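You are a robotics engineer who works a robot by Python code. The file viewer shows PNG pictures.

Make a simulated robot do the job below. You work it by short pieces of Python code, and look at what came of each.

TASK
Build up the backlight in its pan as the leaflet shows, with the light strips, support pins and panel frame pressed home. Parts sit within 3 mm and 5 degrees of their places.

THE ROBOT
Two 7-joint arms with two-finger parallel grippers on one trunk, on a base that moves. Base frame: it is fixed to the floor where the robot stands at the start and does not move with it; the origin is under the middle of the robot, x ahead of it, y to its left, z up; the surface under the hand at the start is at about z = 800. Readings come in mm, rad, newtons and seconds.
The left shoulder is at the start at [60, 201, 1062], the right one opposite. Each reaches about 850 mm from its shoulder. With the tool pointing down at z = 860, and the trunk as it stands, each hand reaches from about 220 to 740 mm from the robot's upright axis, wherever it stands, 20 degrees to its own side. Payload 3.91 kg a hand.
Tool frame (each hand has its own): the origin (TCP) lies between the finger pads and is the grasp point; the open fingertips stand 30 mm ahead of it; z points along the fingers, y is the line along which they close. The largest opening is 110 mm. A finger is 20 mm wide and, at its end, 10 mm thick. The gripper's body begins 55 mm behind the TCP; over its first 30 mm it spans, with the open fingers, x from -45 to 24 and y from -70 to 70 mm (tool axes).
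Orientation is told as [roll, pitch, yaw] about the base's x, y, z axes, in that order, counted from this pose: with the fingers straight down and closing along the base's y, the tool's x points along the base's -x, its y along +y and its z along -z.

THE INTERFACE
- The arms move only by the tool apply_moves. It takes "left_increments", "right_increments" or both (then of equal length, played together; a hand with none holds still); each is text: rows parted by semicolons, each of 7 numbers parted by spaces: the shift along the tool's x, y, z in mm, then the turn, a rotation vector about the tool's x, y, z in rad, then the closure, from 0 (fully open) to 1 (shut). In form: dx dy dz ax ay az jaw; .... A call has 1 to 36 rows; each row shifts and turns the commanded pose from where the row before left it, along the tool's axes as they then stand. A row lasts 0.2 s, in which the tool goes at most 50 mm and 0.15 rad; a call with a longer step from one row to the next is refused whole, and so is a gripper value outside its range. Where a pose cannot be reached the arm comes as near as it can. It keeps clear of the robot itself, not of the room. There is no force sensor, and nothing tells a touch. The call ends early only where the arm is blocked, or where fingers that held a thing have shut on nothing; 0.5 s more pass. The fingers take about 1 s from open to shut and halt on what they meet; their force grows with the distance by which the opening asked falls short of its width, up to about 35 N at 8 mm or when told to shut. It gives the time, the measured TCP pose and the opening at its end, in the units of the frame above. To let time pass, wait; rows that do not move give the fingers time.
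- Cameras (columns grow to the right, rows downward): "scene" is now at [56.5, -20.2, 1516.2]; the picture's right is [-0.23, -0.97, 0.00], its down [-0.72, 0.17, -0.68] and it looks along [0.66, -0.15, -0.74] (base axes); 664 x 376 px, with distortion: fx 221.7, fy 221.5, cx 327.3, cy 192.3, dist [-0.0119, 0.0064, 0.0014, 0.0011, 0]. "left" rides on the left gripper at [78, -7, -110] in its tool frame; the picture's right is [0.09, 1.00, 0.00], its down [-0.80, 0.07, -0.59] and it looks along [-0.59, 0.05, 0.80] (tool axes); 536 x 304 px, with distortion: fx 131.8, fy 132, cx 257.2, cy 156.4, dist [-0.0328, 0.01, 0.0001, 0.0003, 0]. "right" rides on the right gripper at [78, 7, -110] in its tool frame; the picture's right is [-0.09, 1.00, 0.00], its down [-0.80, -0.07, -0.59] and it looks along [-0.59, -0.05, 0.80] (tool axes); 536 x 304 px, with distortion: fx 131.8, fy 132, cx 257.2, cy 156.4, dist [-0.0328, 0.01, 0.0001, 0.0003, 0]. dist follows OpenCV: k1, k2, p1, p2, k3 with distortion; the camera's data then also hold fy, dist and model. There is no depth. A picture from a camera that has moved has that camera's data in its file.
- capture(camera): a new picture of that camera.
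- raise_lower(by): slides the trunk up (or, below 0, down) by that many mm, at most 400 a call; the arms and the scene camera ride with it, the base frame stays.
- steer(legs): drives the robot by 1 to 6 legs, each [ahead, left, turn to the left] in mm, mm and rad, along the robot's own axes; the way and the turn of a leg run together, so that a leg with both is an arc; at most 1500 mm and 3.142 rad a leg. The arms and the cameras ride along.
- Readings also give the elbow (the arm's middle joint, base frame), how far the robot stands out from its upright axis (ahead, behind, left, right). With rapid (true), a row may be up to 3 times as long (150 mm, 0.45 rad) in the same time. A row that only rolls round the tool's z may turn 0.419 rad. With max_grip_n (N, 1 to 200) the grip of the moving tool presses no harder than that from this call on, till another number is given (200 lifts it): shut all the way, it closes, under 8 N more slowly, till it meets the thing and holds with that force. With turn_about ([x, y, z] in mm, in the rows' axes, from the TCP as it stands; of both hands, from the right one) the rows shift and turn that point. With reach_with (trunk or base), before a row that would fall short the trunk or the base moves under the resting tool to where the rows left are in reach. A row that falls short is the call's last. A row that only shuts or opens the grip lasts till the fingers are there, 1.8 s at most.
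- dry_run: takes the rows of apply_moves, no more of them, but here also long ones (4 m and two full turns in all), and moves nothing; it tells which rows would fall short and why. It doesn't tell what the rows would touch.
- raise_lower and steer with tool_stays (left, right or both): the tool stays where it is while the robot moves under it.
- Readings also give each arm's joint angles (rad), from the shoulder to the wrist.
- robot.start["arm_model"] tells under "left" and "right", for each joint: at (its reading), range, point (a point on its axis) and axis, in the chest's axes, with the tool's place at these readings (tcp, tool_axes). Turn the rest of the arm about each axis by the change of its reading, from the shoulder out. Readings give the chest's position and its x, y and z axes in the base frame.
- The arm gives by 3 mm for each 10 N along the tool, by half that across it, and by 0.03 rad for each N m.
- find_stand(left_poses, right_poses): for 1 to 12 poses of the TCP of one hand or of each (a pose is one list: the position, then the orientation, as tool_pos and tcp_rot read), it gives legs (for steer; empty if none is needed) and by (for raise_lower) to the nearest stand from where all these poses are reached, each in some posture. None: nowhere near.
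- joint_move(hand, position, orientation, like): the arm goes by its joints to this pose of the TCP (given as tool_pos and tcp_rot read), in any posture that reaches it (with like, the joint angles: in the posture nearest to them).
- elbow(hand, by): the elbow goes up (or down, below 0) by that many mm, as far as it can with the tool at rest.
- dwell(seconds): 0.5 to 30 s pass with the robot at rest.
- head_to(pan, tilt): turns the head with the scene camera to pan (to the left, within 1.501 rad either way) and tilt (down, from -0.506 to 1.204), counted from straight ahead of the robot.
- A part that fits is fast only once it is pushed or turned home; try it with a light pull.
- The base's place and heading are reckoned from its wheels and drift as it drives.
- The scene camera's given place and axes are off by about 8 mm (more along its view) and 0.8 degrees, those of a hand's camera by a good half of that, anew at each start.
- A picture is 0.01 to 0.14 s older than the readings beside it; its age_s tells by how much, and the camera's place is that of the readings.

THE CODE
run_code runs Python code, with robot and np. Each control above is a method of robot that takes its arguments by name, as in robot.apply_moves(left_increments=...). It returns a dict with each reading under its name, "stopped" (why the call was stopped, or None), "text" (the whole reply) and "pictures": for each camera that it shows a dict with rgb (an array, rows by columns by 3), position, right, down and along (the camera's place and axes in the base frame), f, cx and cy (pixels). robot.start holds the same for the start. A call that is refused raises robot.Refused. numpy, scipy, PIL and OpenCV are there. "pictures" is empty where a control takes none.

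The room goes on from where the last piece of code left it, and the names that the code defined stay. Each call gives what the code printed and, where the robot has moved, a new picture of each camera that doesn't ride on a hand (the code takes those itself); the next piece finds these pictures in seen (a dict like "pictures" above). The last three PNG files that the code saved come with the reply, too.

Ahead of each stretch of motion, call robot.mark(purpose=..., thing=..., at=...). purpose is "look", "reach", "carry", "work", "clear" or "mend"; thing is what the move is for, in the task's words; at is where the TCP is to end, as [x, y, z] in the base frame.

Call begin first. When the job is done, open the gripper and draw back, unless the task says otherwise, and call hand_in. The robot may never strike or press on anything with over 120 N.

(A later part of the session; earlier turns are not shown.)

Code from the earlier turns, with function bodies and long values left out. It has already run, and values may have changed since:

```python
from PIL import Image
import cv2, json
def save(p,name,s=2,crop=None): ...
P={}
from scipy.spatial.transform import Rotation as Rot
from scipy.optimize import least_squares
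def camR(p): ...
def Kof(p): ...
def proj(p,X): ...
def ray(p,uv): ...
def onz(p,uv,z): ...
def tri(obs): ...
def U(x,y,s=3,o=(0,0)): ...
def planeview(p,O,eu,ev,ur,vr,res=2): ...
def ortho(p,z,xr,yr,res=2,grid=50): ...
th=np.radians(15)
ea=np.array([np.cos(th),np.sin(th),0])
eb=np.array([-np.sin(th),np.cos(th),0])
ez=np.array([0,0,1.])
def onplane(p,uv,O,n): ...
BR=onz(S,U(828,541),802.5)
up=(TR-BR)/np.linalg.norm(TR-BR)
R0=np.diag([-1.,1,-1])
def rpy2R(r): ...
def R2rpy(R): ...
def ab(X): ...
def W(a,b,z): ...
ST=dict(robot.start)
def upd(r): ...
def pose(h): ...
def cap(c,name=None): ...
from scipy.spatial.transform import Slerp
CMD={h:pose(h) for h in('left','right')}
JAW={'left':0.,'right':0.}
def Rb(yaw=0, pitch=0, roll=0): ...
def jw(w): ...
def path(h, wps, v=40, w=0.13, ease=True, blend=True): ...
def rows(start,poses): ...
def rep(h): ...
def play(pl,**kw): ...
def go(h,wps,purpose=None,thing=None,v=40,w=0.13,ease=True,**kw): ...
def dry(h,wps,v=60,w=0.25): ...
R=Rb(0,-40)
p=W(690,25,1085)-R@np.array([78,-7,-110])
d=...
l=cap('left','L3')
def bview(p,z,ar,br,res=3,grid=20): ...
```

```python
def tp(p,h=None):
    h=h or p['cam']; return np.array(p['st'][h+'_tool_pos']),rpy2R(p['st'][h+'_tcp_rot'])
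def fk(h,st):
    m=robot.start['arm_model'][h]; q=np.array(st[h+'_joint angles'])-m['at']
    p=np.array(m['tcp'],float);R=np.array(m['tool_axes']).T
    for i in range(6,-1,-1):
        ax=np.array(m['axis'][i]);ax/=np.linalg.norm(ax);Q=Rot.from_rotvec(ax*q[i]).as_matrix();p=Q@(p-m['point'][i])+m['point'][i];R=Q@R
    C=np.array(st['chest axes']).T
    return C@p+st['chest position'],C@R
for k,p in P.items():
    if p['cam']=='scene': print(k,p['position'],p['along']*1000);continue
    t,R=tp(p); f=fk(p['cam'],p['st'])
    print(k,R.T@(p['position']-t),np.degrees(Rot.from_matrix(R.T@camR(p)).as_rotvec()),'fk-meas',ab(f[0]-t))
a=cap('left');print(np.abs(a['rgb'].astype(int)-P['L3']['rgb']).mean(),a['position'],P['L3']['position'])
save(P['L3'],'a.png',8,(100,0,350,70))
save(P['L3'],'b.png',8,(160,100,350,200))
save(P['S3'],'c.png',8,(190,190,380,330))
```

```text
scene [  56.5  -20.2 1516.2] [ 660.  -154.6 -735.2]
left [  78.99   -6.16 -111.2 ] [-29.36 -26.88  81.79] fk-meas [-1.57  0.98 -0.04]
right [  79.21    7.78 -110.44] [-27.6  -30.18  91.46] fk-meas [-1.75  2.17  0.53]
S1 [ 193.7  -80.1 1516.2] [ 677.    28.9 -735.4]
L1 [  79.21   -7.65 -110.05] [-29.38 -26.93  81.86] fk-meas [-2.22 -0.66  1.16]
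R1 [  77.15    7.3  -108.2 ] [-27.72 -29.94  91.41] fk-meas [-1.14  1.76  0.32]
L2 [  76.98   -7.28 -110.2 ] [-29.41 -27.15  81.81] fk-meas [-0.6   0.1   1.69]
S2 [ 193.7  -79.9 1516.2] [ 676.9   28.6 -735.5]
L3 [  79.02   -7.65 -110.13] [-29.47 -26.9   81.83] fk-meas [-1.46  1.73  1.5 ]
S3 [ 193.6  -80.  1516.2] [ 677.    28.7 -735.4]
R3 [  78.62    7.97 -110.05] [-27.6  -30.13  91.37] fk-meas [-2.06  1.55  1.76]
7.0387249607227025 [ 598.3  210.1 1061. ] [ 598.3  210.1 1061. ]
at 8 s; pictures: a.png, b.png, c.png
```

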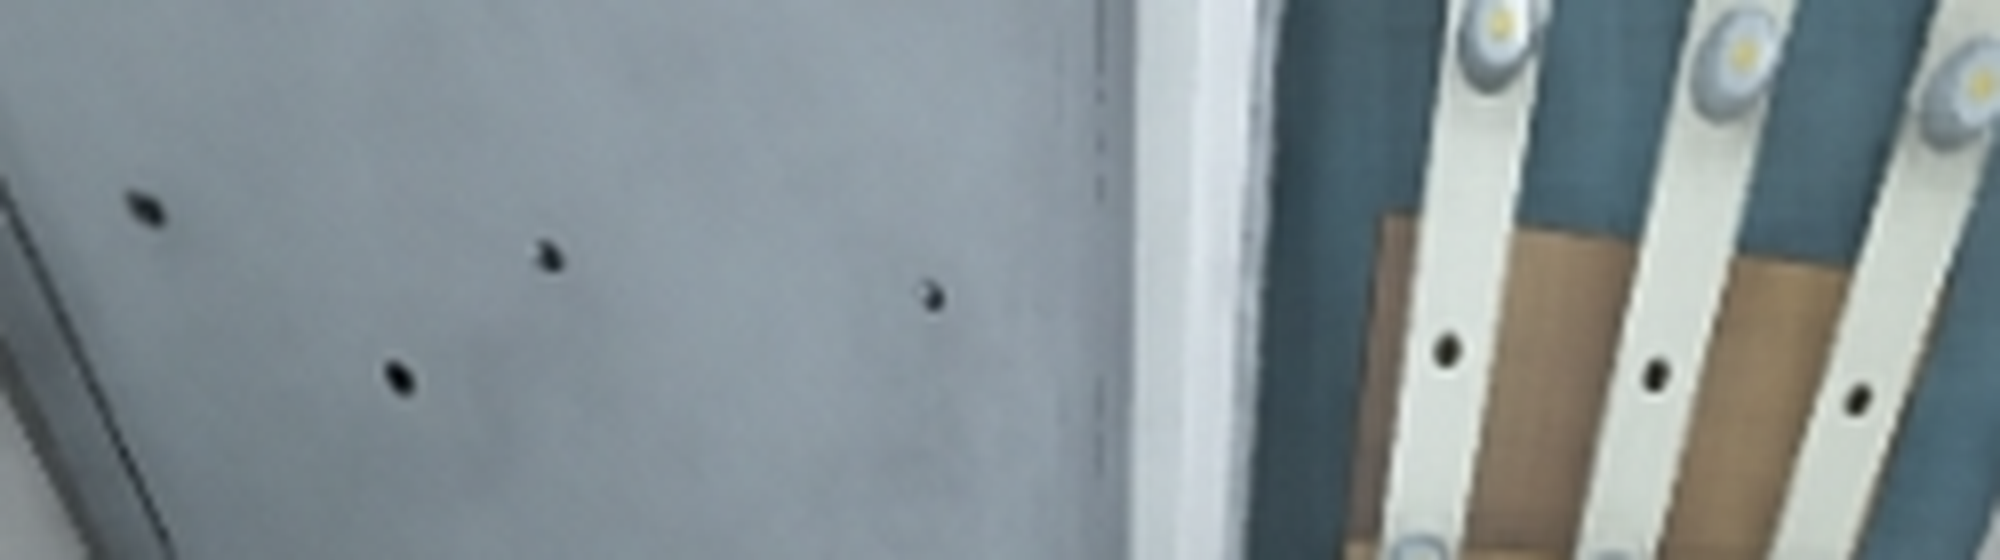

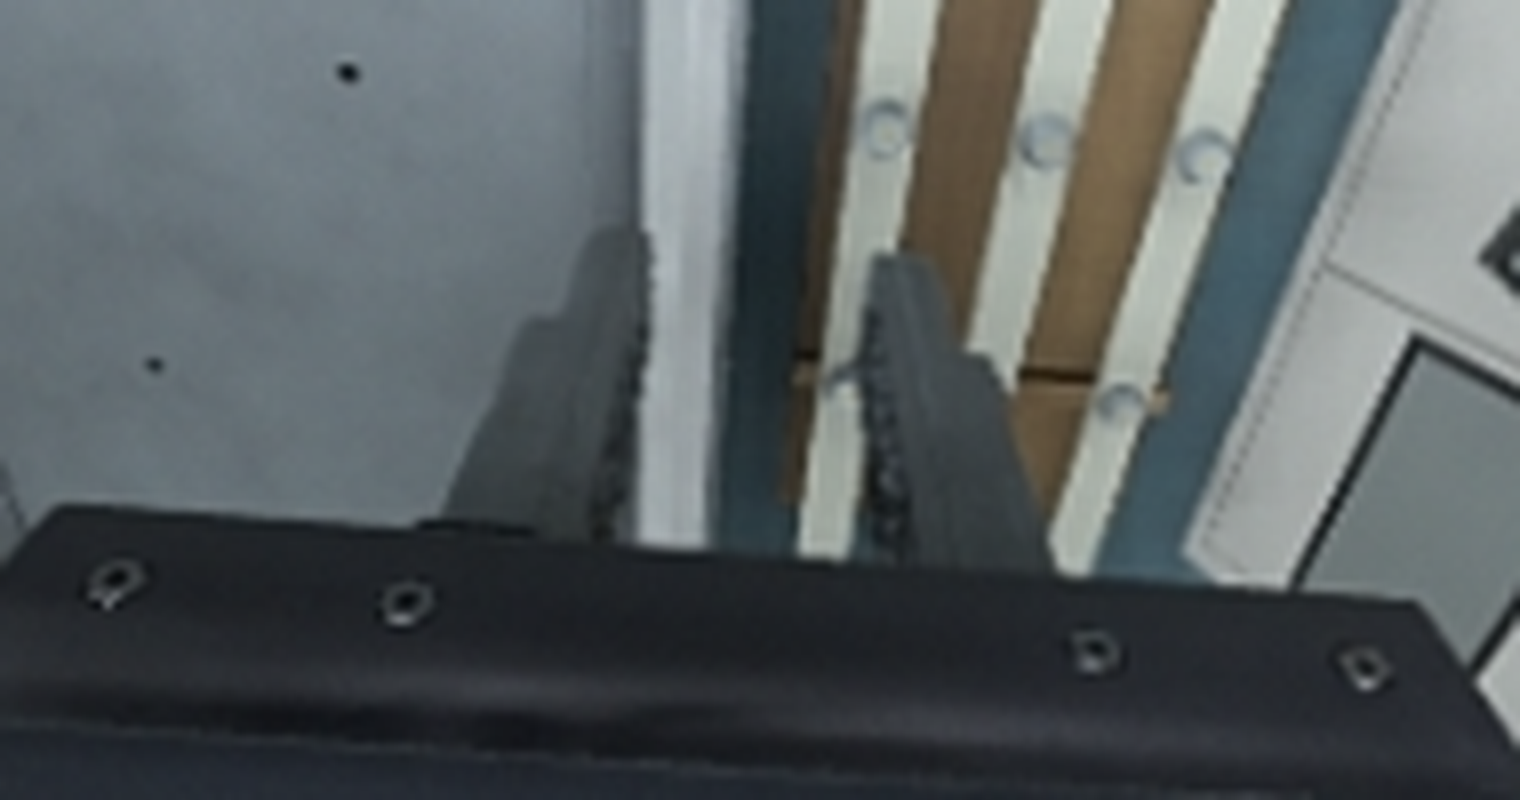

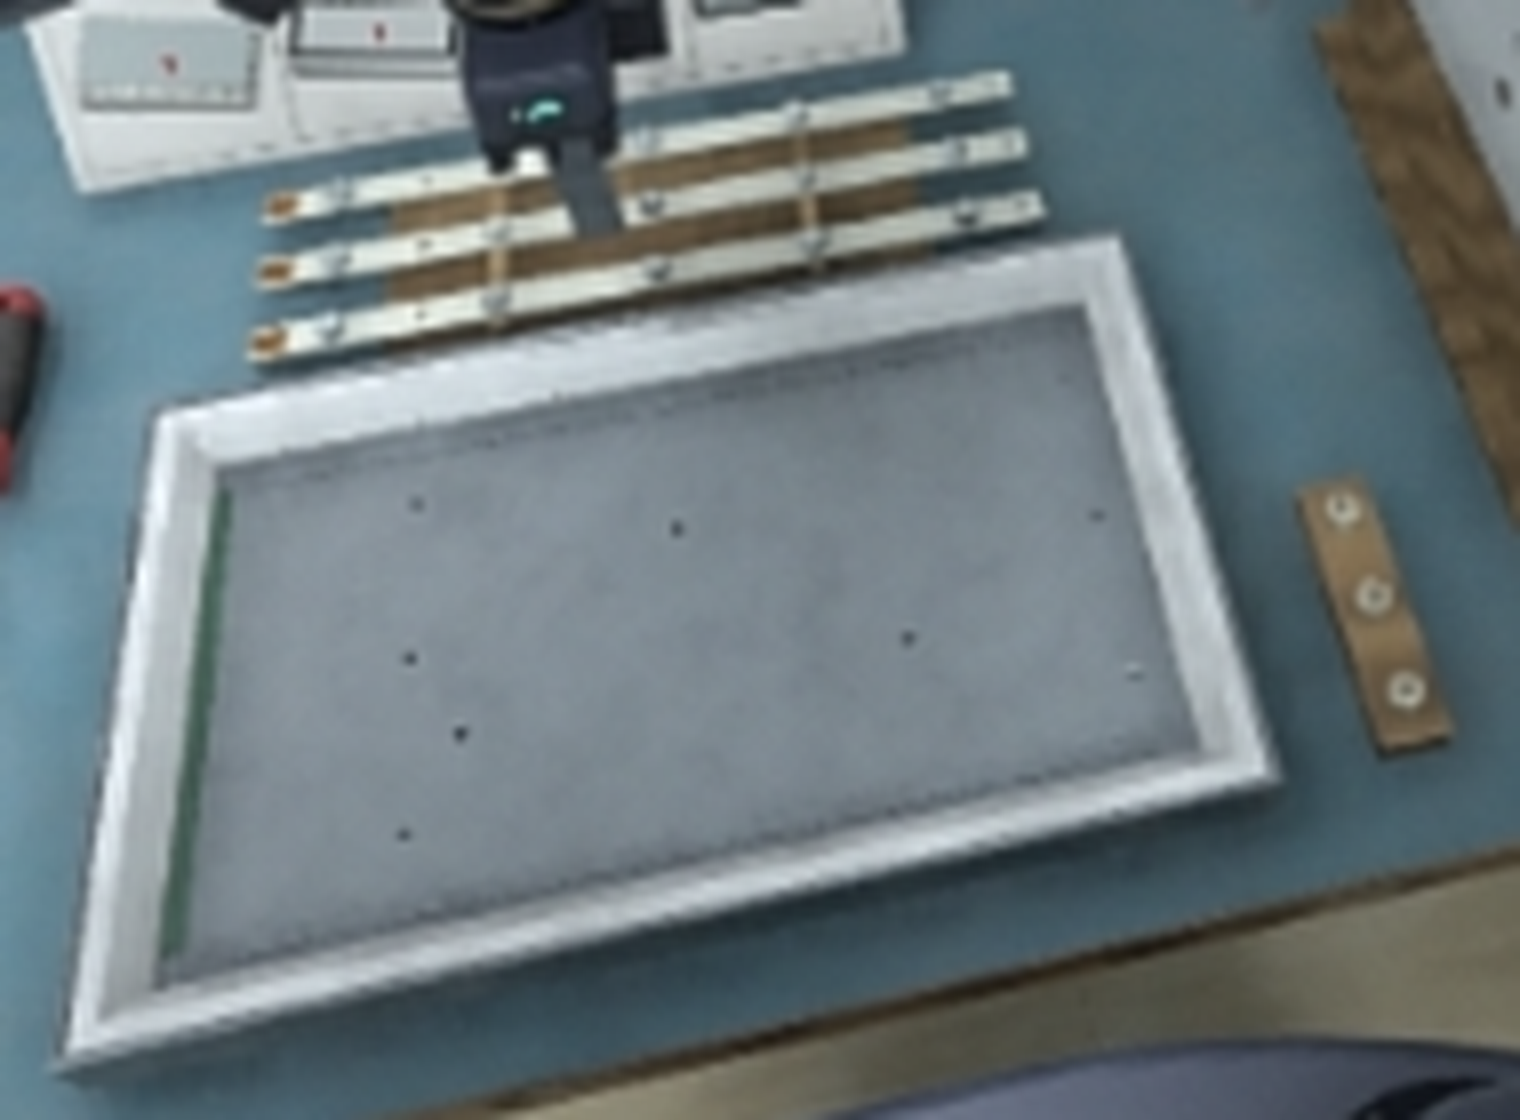

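```python
def cap(c,name=None,n=6):
    ps=[robot.capture(camera=c)['pictures'][c] for i in range(n+1)][1:]
    p=dict(ps[-1]); p['f32']=np.mean([q['rgb'].astype(np.float32) for q in ps],0); p['rgb']=np.clip(p['f32']+.5,0,255).astype(np.uint8)
    p['cam']=c; p['st']={k:v for k,v in ST.items() if k not in('text','arm_model','pictures')}; p['stand']=STAND; p['cmd']={h:CMD[h] for h in CMD}
    if name: P[name]=p
    return p
STAND=1
for k,p in P.items(): p['stand']=0 if k in('scene','left','right') else 1
P['S0']=P.pop('scene');P['L0']=P.pop('left');P['R0']=P.pop('right')
cap('left','L3');cap('right','R3');cap('scene','S3')
for k,p in P.items():
    if p['cam']=='scene': continue
    t,R=fk(p['cam'],p['st'])
    print(k,R.T@(p['position']-t),np.degrees(Rot.from_matrix(R.T@camR(p)).as_rotvec()))
def gray(p): return (p['f32'] if 'f32' in p else p['rgb'].astype(np.float32)).mean(2)
def blob(p,uv,r=3,sr=2,sign=1):
    g=gray(p)*sign; u,v=int(round(uv[0])),int(round(uv[1]))
    if u-sr-r<0 or v-sr-r<0 or u+sr+r>=g.shape[1] or v+sr+r>=g.shape[0]: return None,0
    gs=cv2.GaussianBlur(g,(0,0),max(.7,r/4)); w=gs[v-sr:v+sr+1,u-sr:u+sr+1]; j,i=np.unravel_index(w.argmin(),w.shape); u+=i-sr;v+=j-sr
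    w=g[v-r:v+r+1,u-r:u+r+1]; yy,xx=np.mgrid[-r:r+1,-r:r+1]; rr=np.hypot(xx,yy)
    bg=np.median(w[(rr>r-1)&(rr<=r+.5)]); d=(bg-w)*(rr<=r); c=d.max(); d=np.maximum(d-0.2*c,0)
    if c<=0: return None,0
    return np.array([u+(d*xx).sum()/d.sum(),v+(d*yy).sum()/d.sum()]),c
OBS={}
def addb(k,d,r=3,sr=2):
    for n,xy in d.items():
        uv,c=blob(P[k],U(*xy),r if n[0]!='s' or k in('L3',) else 2,sr if n[0]!='s' else 1)
        if uv is None: continue
        OBS[k,n]=(uv,0.2 if n[0] in'hs' else 0.4)
        if np.linalg.norm(uv-U(*xy))>1: print('far',k,n,uv-U(*xy),c)
def addm(k,d,s=0.7):
    for n,xy in d.items(): OBS[k,n]=(U(*xy),s)
addb('L0',dict(h0=(841,293),h1=(765,373),h2=(668,324),pl0=(860,251),pl1=(863,325),pl2=(865,386),pr0=(576,306)))
addb('R0',dict(h0=(1123,292),h1=(1036,373),h2=(959,345),pl0=(1150,252),pl1=(1139,316),pl2=(1129,371),pr0=(881,344),pr1=(890,394)))
addb('S0',dict(h0=(729,780),h1=(787,701),h2=(877,715),pl0=(718,814),pl1=(705,762),pl2=(691,715),pr1=(929,664)))
addb('L1',dict(h0=(840,198),h1=(735,272),h2=(634,175),pl0=(872,152),pl1=(854,245),pl2=(840,322),pr0=(519,108),pr1=(540,212),pr2=(555,294)))
addb('R3',dict(h0=(1141,210),h1=(1030,291),h2=(960,225),pl0=(1182,164),pl1=(1146,248),pl2=(1118,316),pr0=(875,190),pr1=(871,269),pr2=(868,333)))
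addb('S3',dict(h0=(742,845),h1=(823,768),h2=(910,809),pl0=(721,882),pl1=(723,817),pl2=(726,759),pr1=(981,763)))
addb('L3',dict(h0=(450,141),h1=(610,327),h2=(538,436),pl0=(355,78),pl1=(506,96),pl2=(650,111),sl0=(843,131),sl1=(921,140),sl2=(996,149)),r=4)
addm('S0',dict(cnl=(617,911),cnr=(1006,722),cfl=(585,705),cfr=(916,580),tc=(1260,638),rtn=(1131,535),rbn=(1102,651),rtf=(965,368),tip=(525,830),red=(415,662)))
addm('L0',dict(cnl=(996,146),cnr=(497,250),cfl=(961,428),cfr=(607,472),tc=(155,283),rtn=(88,427),rbn=(386,326),tip=(1048,306),red=(1079,513)))
addm('R0',dict(cnl=(1330,131),cnr=(837,310),cfl=(1227,393),cfr=(884,485),tc=(546,383),rtn=(682,490),rbn=(716,386),tip=(1333,265)))
addm('S3',dict(cnl=(594,968),cnr=(1048,861),cfl=(629,724),cfr=(990,658),tc=(1385,825),rtn=(1238,691),rbn=(1184,798),tip=(542,844),red=(501,635)))
addm('L1',dict(cnl=(1042,66),cfl=(928,390),cfr=(522,353),rtf=(266,603),tip=(1038,284)))
addm('R3',dict(cnl=(1410,39),cnr=(837,111),cfl=(1200,365),cfr=(835,389),tc=(420,114),rtn=(564,191),rbn=(662,187),tip=(1327,246),red=(1247,473)))
MOUNT={c:np.zeros(6) for c in('scene','left','right')}; DRIFT={}; DP={}; PTS={}
def corr(p,m=None,dr=None,dp=None):
    m=MOUNT[p['cam']] if m is None else m
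    R=camR(p); q=dict(p); pos=p['position']+R@m[:3]; R=R@Rot.from_rotvec(m[3:]).as_matrix()
    if dp is not None: pos=pos+dp[:3]; R=Rot.from_rotvec(dp[3:]).as_matrix()@R
    if dr is not None:
        Q=Rot.from_rotvec([0,0,dr[2]]).as_matrix(); pos=Q@pos+[dr[0],dr[1],0]; R=Q@R
    q['position']=pos;q['right'],q['down'],q['along']=R.T; return q
def C(k): return corr(P[k],None,DRIFT.get(P[k]['stand']),DP.get(k))
def structure(X):
    r=[]
    if all(n in X for n in('h0','h1','h2','pl0','pl1','pl2','pr0','pr1','pr2')):
        r+=[(X['h0'][2]-X['h1'][2])/.05,(X['h2'][2]-X['h1'][2])/.05]
        r+=[(X[n][2]-X['pl1'][2])/.1 for n in('pl0','pl2','pr0','pr1','pr2')]+[(X['pl1'][2]-X['h1'][2]-1.5)/1]
        for s in 'lr': r+=list((X['p%s0'%s]+X['p%s2'%s]-2*X['p%s1'%s])[:2]/.1)
        r+=list((X['pl2']-X['pl0']-X['pr2']+X['pr0'])[:2]/.1)
        u=X['pl1']-X['pr1'];u/=np.linalg.norm(u);v=np.cross(u,ez); r+=[(X['pl2']-X['pl0'])@u/.05,(X['h0']-X['h2'])@v/.05,(X['h0']+X['h2']-2*X['h1'])@u/.2,(X['h0']+X['h1']-2*X['pl1'])@v/.2]
    if all(n in X for n in('sl0','sl1','sl2')): r+=[(X['sl0'][2]-X['sl1'][2])/.1,(X['sl2'][2]-X['sl1'][2])/.1]
    return r
EXTRA=[]
def BA(verbose=True):
    from collections import Counter
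    from scipy.sparse import lil_matrix
    cnt=Counter(n for k,n in OBS); names=sorted(n for n in cnt if cnt[n]>1); ks=sorted({k for k,n in OBS if n in names}); stands=sorted({P[k]['stand'] for k in ks}-{STAND}); cams=list(MOUNT)
    for n in names:
        if n not in PTS: PTS[n]=tri([(C(k),OBS[k,m][0]) for k,m in OBS if m==n])[0]
    x0=np.concatenate([MOUNT[c] for c in cams]+[DRIFT.get(s,np.zeros(3)) for s in stands]+[DP.get(k,np.zeros(6)) for k in ks]+[PTS[n] for n in names])
    ob={k:([n for n in names if (k,n) in OBS]) for k in ks}
    ou={k:np.array([OBS[k,n][0] for n in ob[k]]) for k in ks}; os_={k:np.array([OBS[k,n][1] for n in ob[k]])[:,None] for k in ks}
    def un(x):
        i=0;out=[]
        for keys,n in((cams,6),(stands,3),(ks,6),(names,3)):
            out.append({k:x[i+j*n:i+j*n+n] for j,k in enumerate(keys)}); i+=n*len(keys)
        return out
    cache={}
    def f(x):
        M,D,E,X=un(x); r=[]
        for k in ks:
            Xs=np.array([X[n] for n in ob[k]]); d=D.get(P[k]['stand'])
            key=M[P[k]['cam']].tobytes()+E[k].tobytes()+Xs.tobytes()+(d.tobytes() if d is not None else b'')
            if (k,key) not in cache: cache[k,key]=((proj(corr(P[k],M[P[k]['cam']],d,E[k]),Xs)-ou[k])/os_[k]).ravel()
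            r.append(cache[k,key]); r.append(E[k]/np.array([.4]*3+[.001]*3))
        for c in cams: r.append(M[c]/(np.array([5,5,8,.009,.009,.009])*(1 if c=='scene' else .6)))
        for s in stands: r.append(D[s]/[8,8,.015])
        r.append(structure(X))
        for e in EXTRA: r.append(e(M,X))
        return np.concatenate(r)
    sol=least_squares(f,x0,loss='soft_l1',f_scale=2,x_scale='jac',max_nfev=25)
    M,D,E,X=un(sol.x); MOUNT.update(M);DRIFT.clear();DRIFT.update(D);DP.update(E);PTS.update(X)
    sd=un(np.sqrt(np.diag(np.linalg.pinv(sol.jac.T@sol.jac,1e-15))))
    if verbose:
        for c in cams: print(c,M[c][:3],np.degrees(M[c][3:]),'sd',sd[0][c][:3],np.degrees(sd[0][c][3:]))
        print({s:(d[:2],np.degrees(d[2])) for s,d in D.items()})
        for k in ks:
            e=proj(C(k),np.array([X[n] for n in ob[k]]))-ou[k]; z=np.linalg.norm(e/os_[k],axis=1); print(k,'rms %.2f'%np.sqrt((e**2).mean()),'dp',ab(E[k][:3]),np.degrees(ab(E[k][3:])),[(n,ee) for n,ee,zz in zip(ob[k],e,z) if zz>3])
        for n in names: print(n,ab(X[n]),sd[3][n])
BA()
```

```text
L1 [  76.94   -6.98 -108.93] [-29.36 -26.9   81.95]
R1 [  75.84    5.8  -108.01] [-27.6  -29.93  91.61]
L2 [  77.39   -7.55 -108.66] [-29.39 -27.    81.85]
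L3 [  77.39   -5.79 -108.58] [-29.36 -27.07  81.84]
R3 [  76.19    6.55 -108.56] [-27.41 -30.02  91.48]
L0 [  77.16   -6.56 -111.28] [-29.33 -26.87  81.95]
R0 [  76.83    6.35 -109.98] [-27.49 -30.21  91.51]
far L0 pr0 [-0.96  0.33] 20.833336
far R0 pr1 [-1.06  0.16] 16.666672
far S0 pr1 [ 1.73 -0.3 ] 16.666664
far R3 pr2 [-1.58  1.07] 11.777771
scene [ 7.87  3.   -6.08] [-0.52  0.31 -0.12] sd [3.52 3.49 3.97] [0.25 0.25 0.2 ]
left [ 3.45  5.55 -7.24] [ 0.17 -0.08 -0.22] sd [1.2  2.24 2.8 ] [0.18 0.18 0.2 ]
right [ 2.11 -2.38 -0.5 ] [ 0.16  0.   -0.03] sd [1.88 2.26 2.93] [0.19 0.17 0.2 ]
{0: (array([ 0.25, -0.74]), np.float64(0.11066203811896513))}
L0 rms 0.36 dp [-0.02 -0.08 -0.19] [-0.01  0.   -0.  ] []
L1 rms 0.25 dp [0.02 0.08 0.05] [ 0.01  0.   -0.01] []
L3 rms 0.16 dp [ 0.06 -0.01  0.21] [0.   0.   0.02] []
R0 rms 0.33 dp [-0.01  0.09  0.03] [0.01 0.   0.01] []
R3 rms 0.23 dp [ 0.01 -0.04 -0.05] [-0.01  0.   -0.01] []
S0 rms 0.27 dp [ 0.04 -0.01  0.02] [-0.   -0.01  0.  ] []
S3 rms 0.27 dp [-0.07 -0.03 -0.02] [-0.    0.02 -0.  ] []
cfl [627.77 177.18 834.14] [1.88 2.9  4.91]
cfr [ 628.29 -252.34  831.54] [2.53 1.61 5.27]
cnl [373.16 178.87 832.42] [1.94 1.98 4.16]
cnr [ 373.68 -253.46  830.9 ] [1.71 1.74 4.76]
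h0 [467.22  52.79 809.93] [1.19 1.01 3.97]
h1 [536.85 -36.54 809.93] [0.8  0.67 3.97]
h2 [ 467.52 -126.12  809.93] [1.02 0.81 3.97]
pl0 [432.27  72.55 811.12] [1.4  1.16 3.99]
pl1 [502.    72.67 811.12] [1.1  1.11 3.99]
pl2 [571.75  72.79 811.12] [0.93 1.13 4.  ]
pr0 [ 432.77 -215.43  811.11] [1.27 1.2  4.  ]
pr1 [ 502.51 -215.32  811.12] [1.02 1.08 4.  ]
pr2 [ 572.25 -215.2   811.12] [0.95 1.02 4.  ]
rbn [ 414.45 -419.4   814.56] [2.1  2.93 5.42]
red [820.68 372.8  809.46] [3.85 5.9  5.98]
rtf [ 798.78 -419.2  1025.16] [7.37 4.94 5.14]
rtn [ 414.46 -421.03 1025.99] [1.78 2.61 3.76]
tc [ 341.15 -629.28  801.33] [2.59 5.06 5.73]
tip [514.71 261.31 808.55] [1.74 2.96 4.66]
at 8 s; pictures: none, as the robot has not moved
```

```python
def zoom(p,box,s=12,pts=None,gain=1,grid=5,lines=None):
    x0,y0,x1,y1=box; im=(p['f32'] if 'f32' in p else p['rgb'].astype(np.float32))[y0:y1,x0:x1]
    im=np.clip(cv2.resize(im,None,fx=s,fy=s,interpolation=cv2.INTER_CUBIC)*gain,0,255).astype(np.uint8)
    T=lambda u,v:(int(round((u-x0+.5)*s-.5)),int(round((v-y0+.5)*s-.5)))
    if grid:
        for u in range(-(-x0//grid)*grid,x1,grid):
            cv2.putText(im,str(u),(T(u,0)[0]-10,10),0,.35,(255,255,0),1)
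            for v in range(-(-y0//grid)*grid,y1,grid): cv2.circle(im,T(u,v),1,(255,255,0),-1)
        for v in range(-(-y0//grid)*grid,y1,grid): cv2.putText(im,str(v),(0,T(0,v)[1]+3),0,.35,(255,255,0),1)
    if pts is not None:
        for u,v in pts: cv2.circle(im,T(u,v),2,(255,0,0),-1)
    if lines is not None:
        for ln in lines: cv2.polylines(im,[np.array([T(*q) for q in ln],np.int32)],False,(255,0,0),1,cv2.LINE_AA)
    return im
def sv(im,n='a.png'): Image.fromarray(im).save(n)
NOM={}
def nominal():
    for h in('left','right'):
        ps=[p for p in P.values() if p['cam']==h]
        NOM[h]=(np.mean([tp(p)[1].T@(p['position']-tp(p)[0]) for p in ps]+[np.array([78,-7 if h=='left' else 7,-110.])]*6,0),Rot.from_matrix([tp(p)[1].T@camR(p) for p in ps]).mean().as_matrix())
nominal();print(NOM)
def toolcam(h,m=None):
    q=dict(P[h[0].upper()+'0']);q['position']=NOM[h][0];q['right'],q['down'],q['along']=NOM[h][1].T;return corr(q,m)
def fpts(w): return np.array([[x,s*(w/2+t),z] for x in(10,-10) for s in(-1,1) for t in(0,10) for z in(30,0)])
tc=toolcam('left')
sv(np.hstack([zoom(P['L2'],(170,115,225,170),16,proj(tc,fpts(109.9)),1.5),zoom(P['L2'],(285,120,340,175),16,proj(tc,fpts(109.9)),1.5)]),'a.png')
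sv(zoom(P['L3'],(205,115,305,175),16,proj(tc,fpts(31.9)),1.5),'b.png')
```

```text
{'left': (array([  78.22,   -7.07, -110.16]), array([[ 0.09, -0.8 , -0.59],
       [ 1.  ,  0.07,  0.05],
       [ 0.  , -0.59,  0.8 ]])), 'right': (array([  78.11,    7.23, -109.85]), array([[-0.09, -0.8 , -0.59],
       [ 1.  , -0.07, -0.05],
       [-0.  , -0.59,  0.8 ]]))}
at 8 s; pictures: a.png, b.png
```

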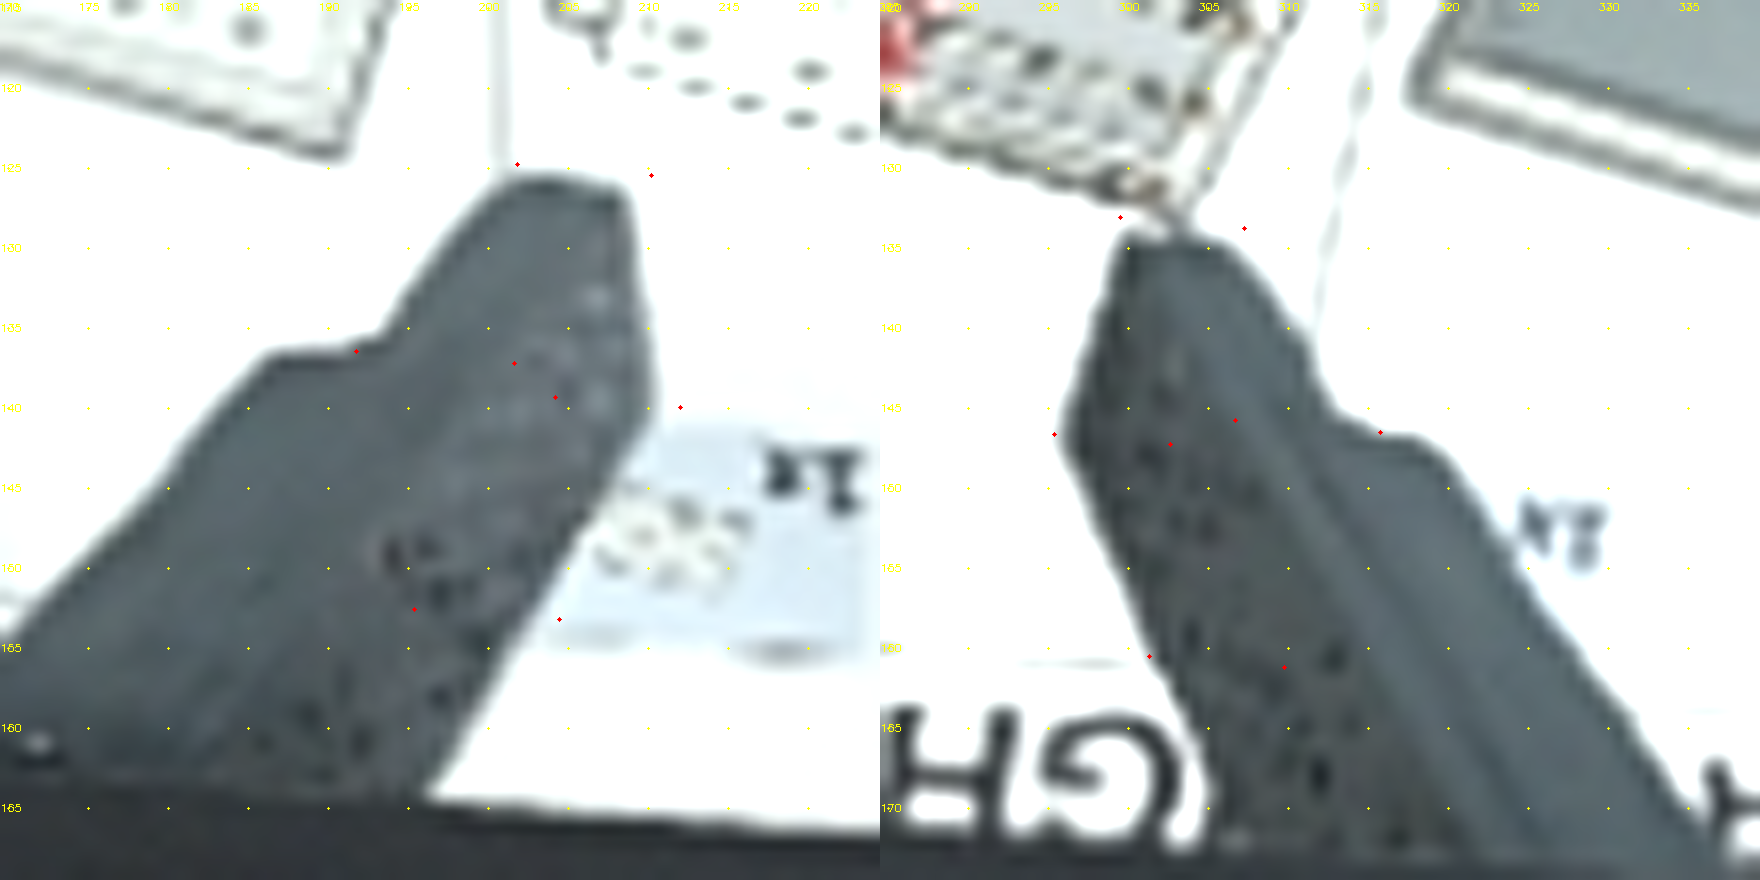

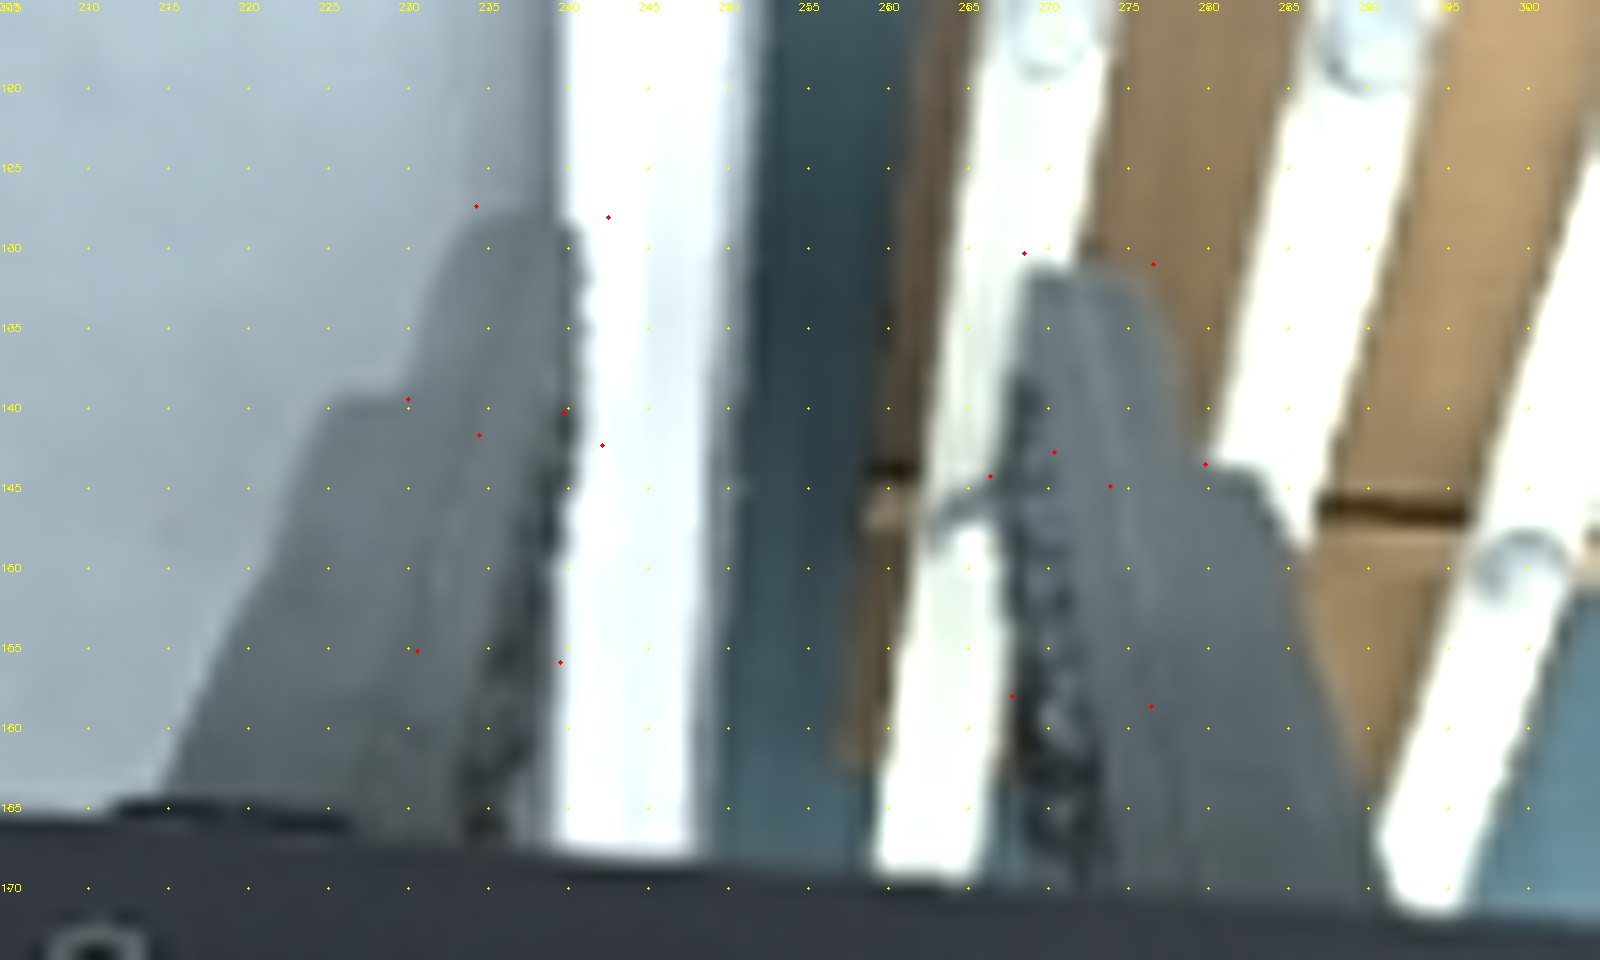

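```python
FO={'left':[([10,-1,109.9],(208.7,126.2)),([-10,-1,109.9],(210.7,140.3)),([10,1,109.9],(299.6,134.0)),([-10,1,109.9],(295.7,146.8)),([10,-1,31.9],(241.1,128.5)),([10,1,31.9],(268.7,131.0))]}
def fingers(M,X):
    r=[]
    for h in FO:
        Xs=np.array([[x*.96,s*(w/2+.7),29.7] for (x,s,w),uv in FO[h]]); r.append((proj(toolcam(h,M[h]),Xs)-np.array([uv for _,uv in FO[h]])).ravel()/.5)
    return np.concatenate(r)
EXTRA[:]=[fingers]
print([ab(onz(C('L3'),OBS['L3','sl%d'%i][0],z)) for i in range(3) for z in(815,825)])
go('left',[(W(662,-25,880),Rb(-90),jw(28))],'reach','light strip')
l=cap('left','L4'); save(l,'a.png',3)
```

```text
[array([668.02,  73.05, 815.  ]), array([666.75,  72.08, 825.  ]), array([707.91,  73.21, 815.  ]), array([705.08,  72.23, 825.  ]), array([747.63,  73.4 , 815.  ]), array([743.25,  72.42, 825.  ])]
left abz [662.27 -27.03 880.6 ] err [ 0.27 -2.03  0.6 ] rot err deg [ 0.17 -0.06 -0.11] w 28.9 q [-0.072, 0.991, 0.305, 1.349, -0.703, 1.044, -0.899] chest [134.9, -75.4, 1061.3] t 8.9 stopped None
at 9 s; pictures: scene, a.png
```

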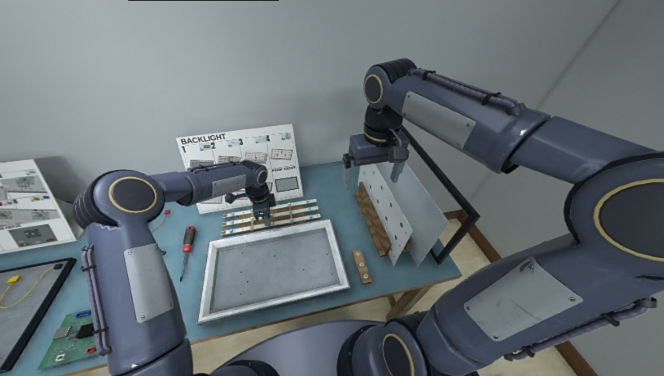

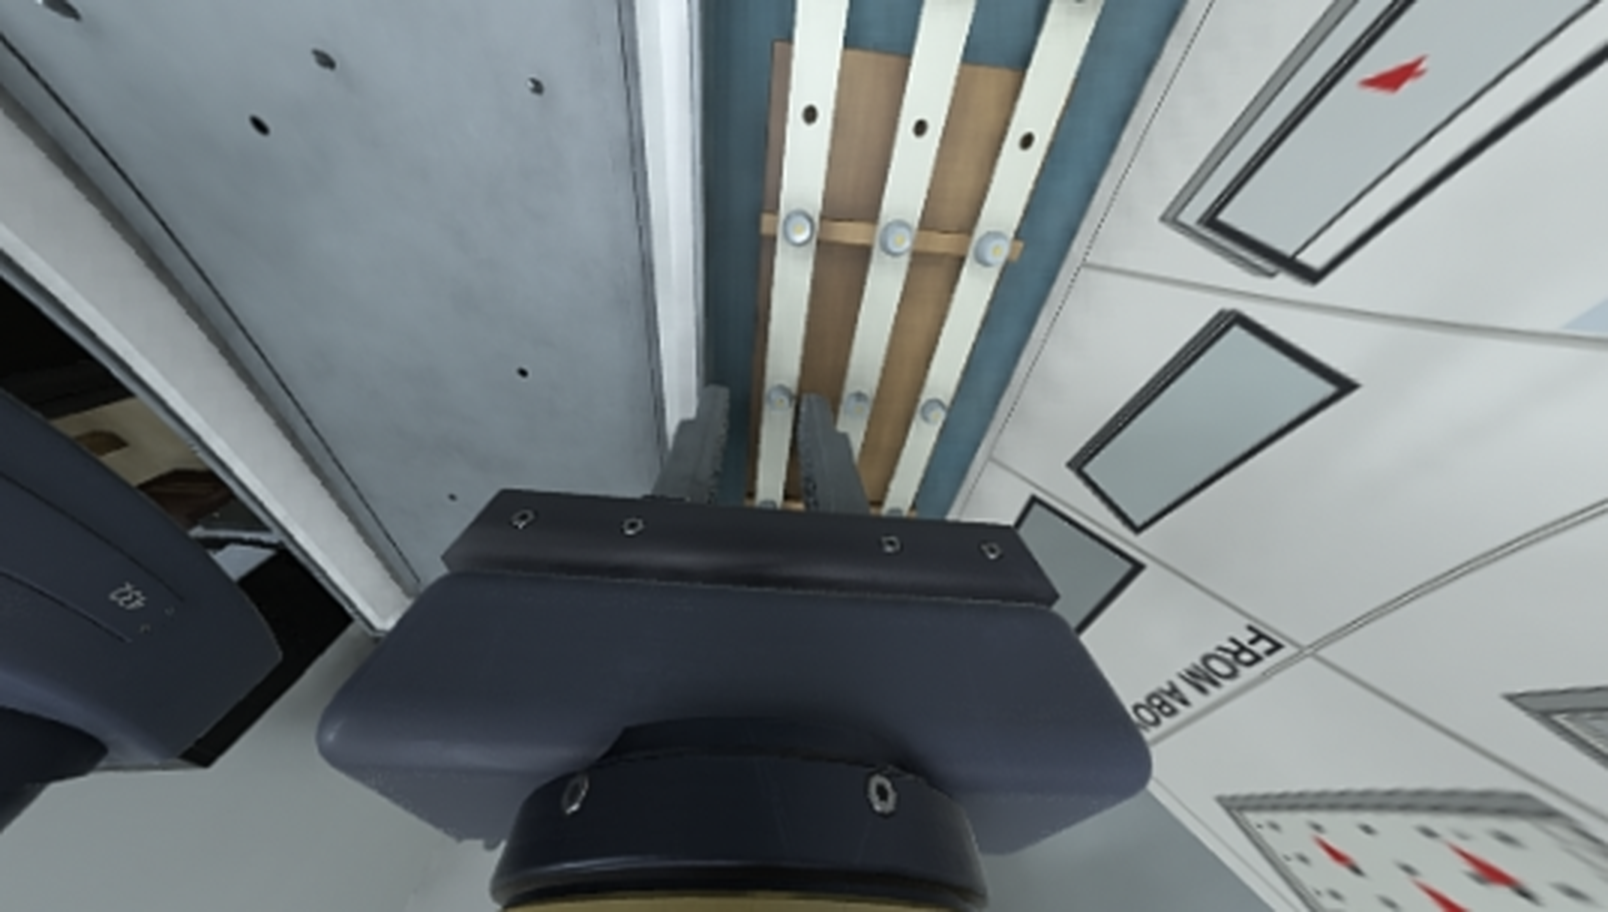

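```python
def addb(k,d,r=4,sr=2,s=None):
    for n,xy in d.items():
        uv,c=blob(P[k],U(*xy[:2]),xy[2] if len(xy)>2 else r,sr)
        if uv is None: continue
        OBS[k,n]=(uv,s or (0.15 if n[0] in'hs' else 0.5))
        if np.linalg.norm(uv-U(*xy[:2]))>1: print('far',k,n,uv-U(*xy[:2]),c)
addb('L4',dict(h0=(260,125,7),h1=(523,372),h2=(452,497),pl1=(323,59,7),pl2=(536,86,6),sl0=(810,114,5),sl1=(920,127,5),sl2=(1027,140,5)))
addm('L4',dict(lf1=(1359,385),lf2=(1143,567),lf3=(1066,467),lf4=(1314,284),rk1=(776,40)),.5)
addm('L3',dict(lf1=(1213,315),lf2=(1092,467),lf3=(1035,399),lf4=(1188,246),rk1=(818,80)),.5)
addm('L2',dict(lf1=(1607-850,911-757),lf2=(1607-1020,911-786),lf3=(1607-975,911-901),lf4=(1607-657,911-753)),.5)
addm('L0',dict(sr0=(654,487)),.5)
nominal()
BA()
def ctool(k):
    p=C(k);tc=toolcam(P[k]['cam']);R=camR(p)@camR(tc).T;return p['position']-R@tc['position'],R
for k in('L2','L3','L4'): print(k,ab(ctool(k)[0]),ab(tp(P[k])[0]),ab(fk('left',P[k]['st'])[0]))
sv(zoom(P['L4'],(0,0,200,60),9,grid=0),'a.png')
sv(bview(C('L4'),PTS['sl0'][2],(620,780),(-120,110),7,10),'b.png')
```

```text
scene [ 7.89  2.93 -6.42] [-0.51  0.31 -0.13] sd [3.29 3.18 2.45] [0.24 0.24 0.16]
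left [ 3.48  5.37 -7.46] [ 0.15 -0.04 -0.25] sd [0.49 0.42 0.69] [0.11 0.11 0.13]
right [ 2.03 -2.26 -0.62] [ 0.16  0.01 -0.05] sd [1.49 1.6  1.64] [0.19 0.15 0.15]
{0: (array([ 0.28, -0.71]), np.float64(0.09328429878321005))}
L0 rms 0.37 dp [-0.   -0.12 -0.16] [-0.02  0.   -0.01] []
L1 rms 0.25 dp [0.09 0.02 0.09] [-0.   -0.01 -0.02] []
L2 rms 23.21 dp [-0.55 -0.23 -0.35] [-0.01  0.03  0.03] [('lf1', array([1.87, 0.37])), ('lf4', array([-31.68, -57.47]))]
L3 rms 2.85 dp [0.11 0.08 0.25] [-0.01  0.    0.02] [('lf4', array([-14.53,  -3.68])), ('sl0', array([ 0.76, -0.  ]))]
L4 rms 0.84 dp [-0.82 -0.42  0.34] [-0.03  0.06 -0.02] [('lf4', array([4.13, 0.75]))]
R0 rms 0.33 dp [-0.03  0.1   0.04] [0.01 0.   0.01] []
R3 rms 0.23 dp [ 0.02 -0.06 -0.05] [-0.01 -0.   -0.01] []
S0 rms 0.27 dp [0.03 0.   0.02] [-0.   -0.01  0.  ] []
S3 rms 0.27 dp [-0.06 -0.04 -0.01] [-0.    0.01 -0.  ] []
cfl [627.76 177.3  834.2 ] [1.67 2.49 3.1 ]
cfr [ 628.51 -252.38  831.43] [2.42 1.43 3.55]
cnl [373.06 178.89 832.48] [1.1  1.52 1.99]
cnr [ 373.71 -253.55  830.82] [1.32 1.4  2.88]
h0 [467.18  52.89 809.92] [0.66 0.61 1.11]
h1 [537.03 -36.52 809.92] [0.51 0.47 1.12]
h2 [ 467.51 -126.2   809.92] [0.65 0.65 1.12]
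lf1 [837.17  20.01 889.77] [2.36 0.64 2.18]
lf2 [835.75 -69.73 884.04] [2.82 1.07 2.49]
lf3 [811.08 -46.52 843.31] [2.63 0.95 3.33]
lf4 [756.68  46.87 924.59] [33.93  7.21 26.35]
pl0 [432.27  72.64 811.11] [0.77 0.71 1.15]
pl1 [502.04  72.77 811.11] [0.61 0.61 1.15]
pl2 [571.82  72.9  811.11] [0.57 0.54 1.15]
pr0 [ 432.82 -215.43  811.11] [0.85 0.91 1.15]
pr1 [ 502.58 -215.31  811.11] [0.73 0.85 1.15]
pr2 [ 572.36 -215.19  811.12] [0.7  0.82 1.15]
rbn [ 414.57 -419.6   814.4 ] [1.78 2.36 3.58]
red [820.62 372.94 809.63] [3.52 5.24 4.45]
rk1 [654.51  94.49 796.35] [0.78 2.   9.8 ]
rtf [ 799.27 -419.43 1025.1 ] [7.15 4.71 3.62]
rtn [ 414.54 -421.22 1025.97] [1.4  1.92 1.63]
sl0 [667.62  72.21 827.74] [0.56 0.81 5.88]
sl1 [704.75  72.29 827.75] [1.45 1.1  5.88]
sl2 [741.94  72.49 827.75] [2.55 1.4  5.88]
tc [ 341.28 -629.72  801.03] [1.99 4.   3.58]
tip [514.62 261.39 808.63] [1.16 2.35 2.62]
L2 [ 817.     30.66 1054.51] [ 816.53   31.33 1053.7 ] [ 815.93   31.44 1055.39]
L3 [639.51 -30.05 951.1 ] [639.82 -30.85 950.8 ] [638.36 -29.12 952.3 ]
L4 [661.55 -26.43 880.11] [662.27 -27.03 880.6 ] [660.16 -26.37 880.92]
at 9 s; pictures: a.png, b.png
```

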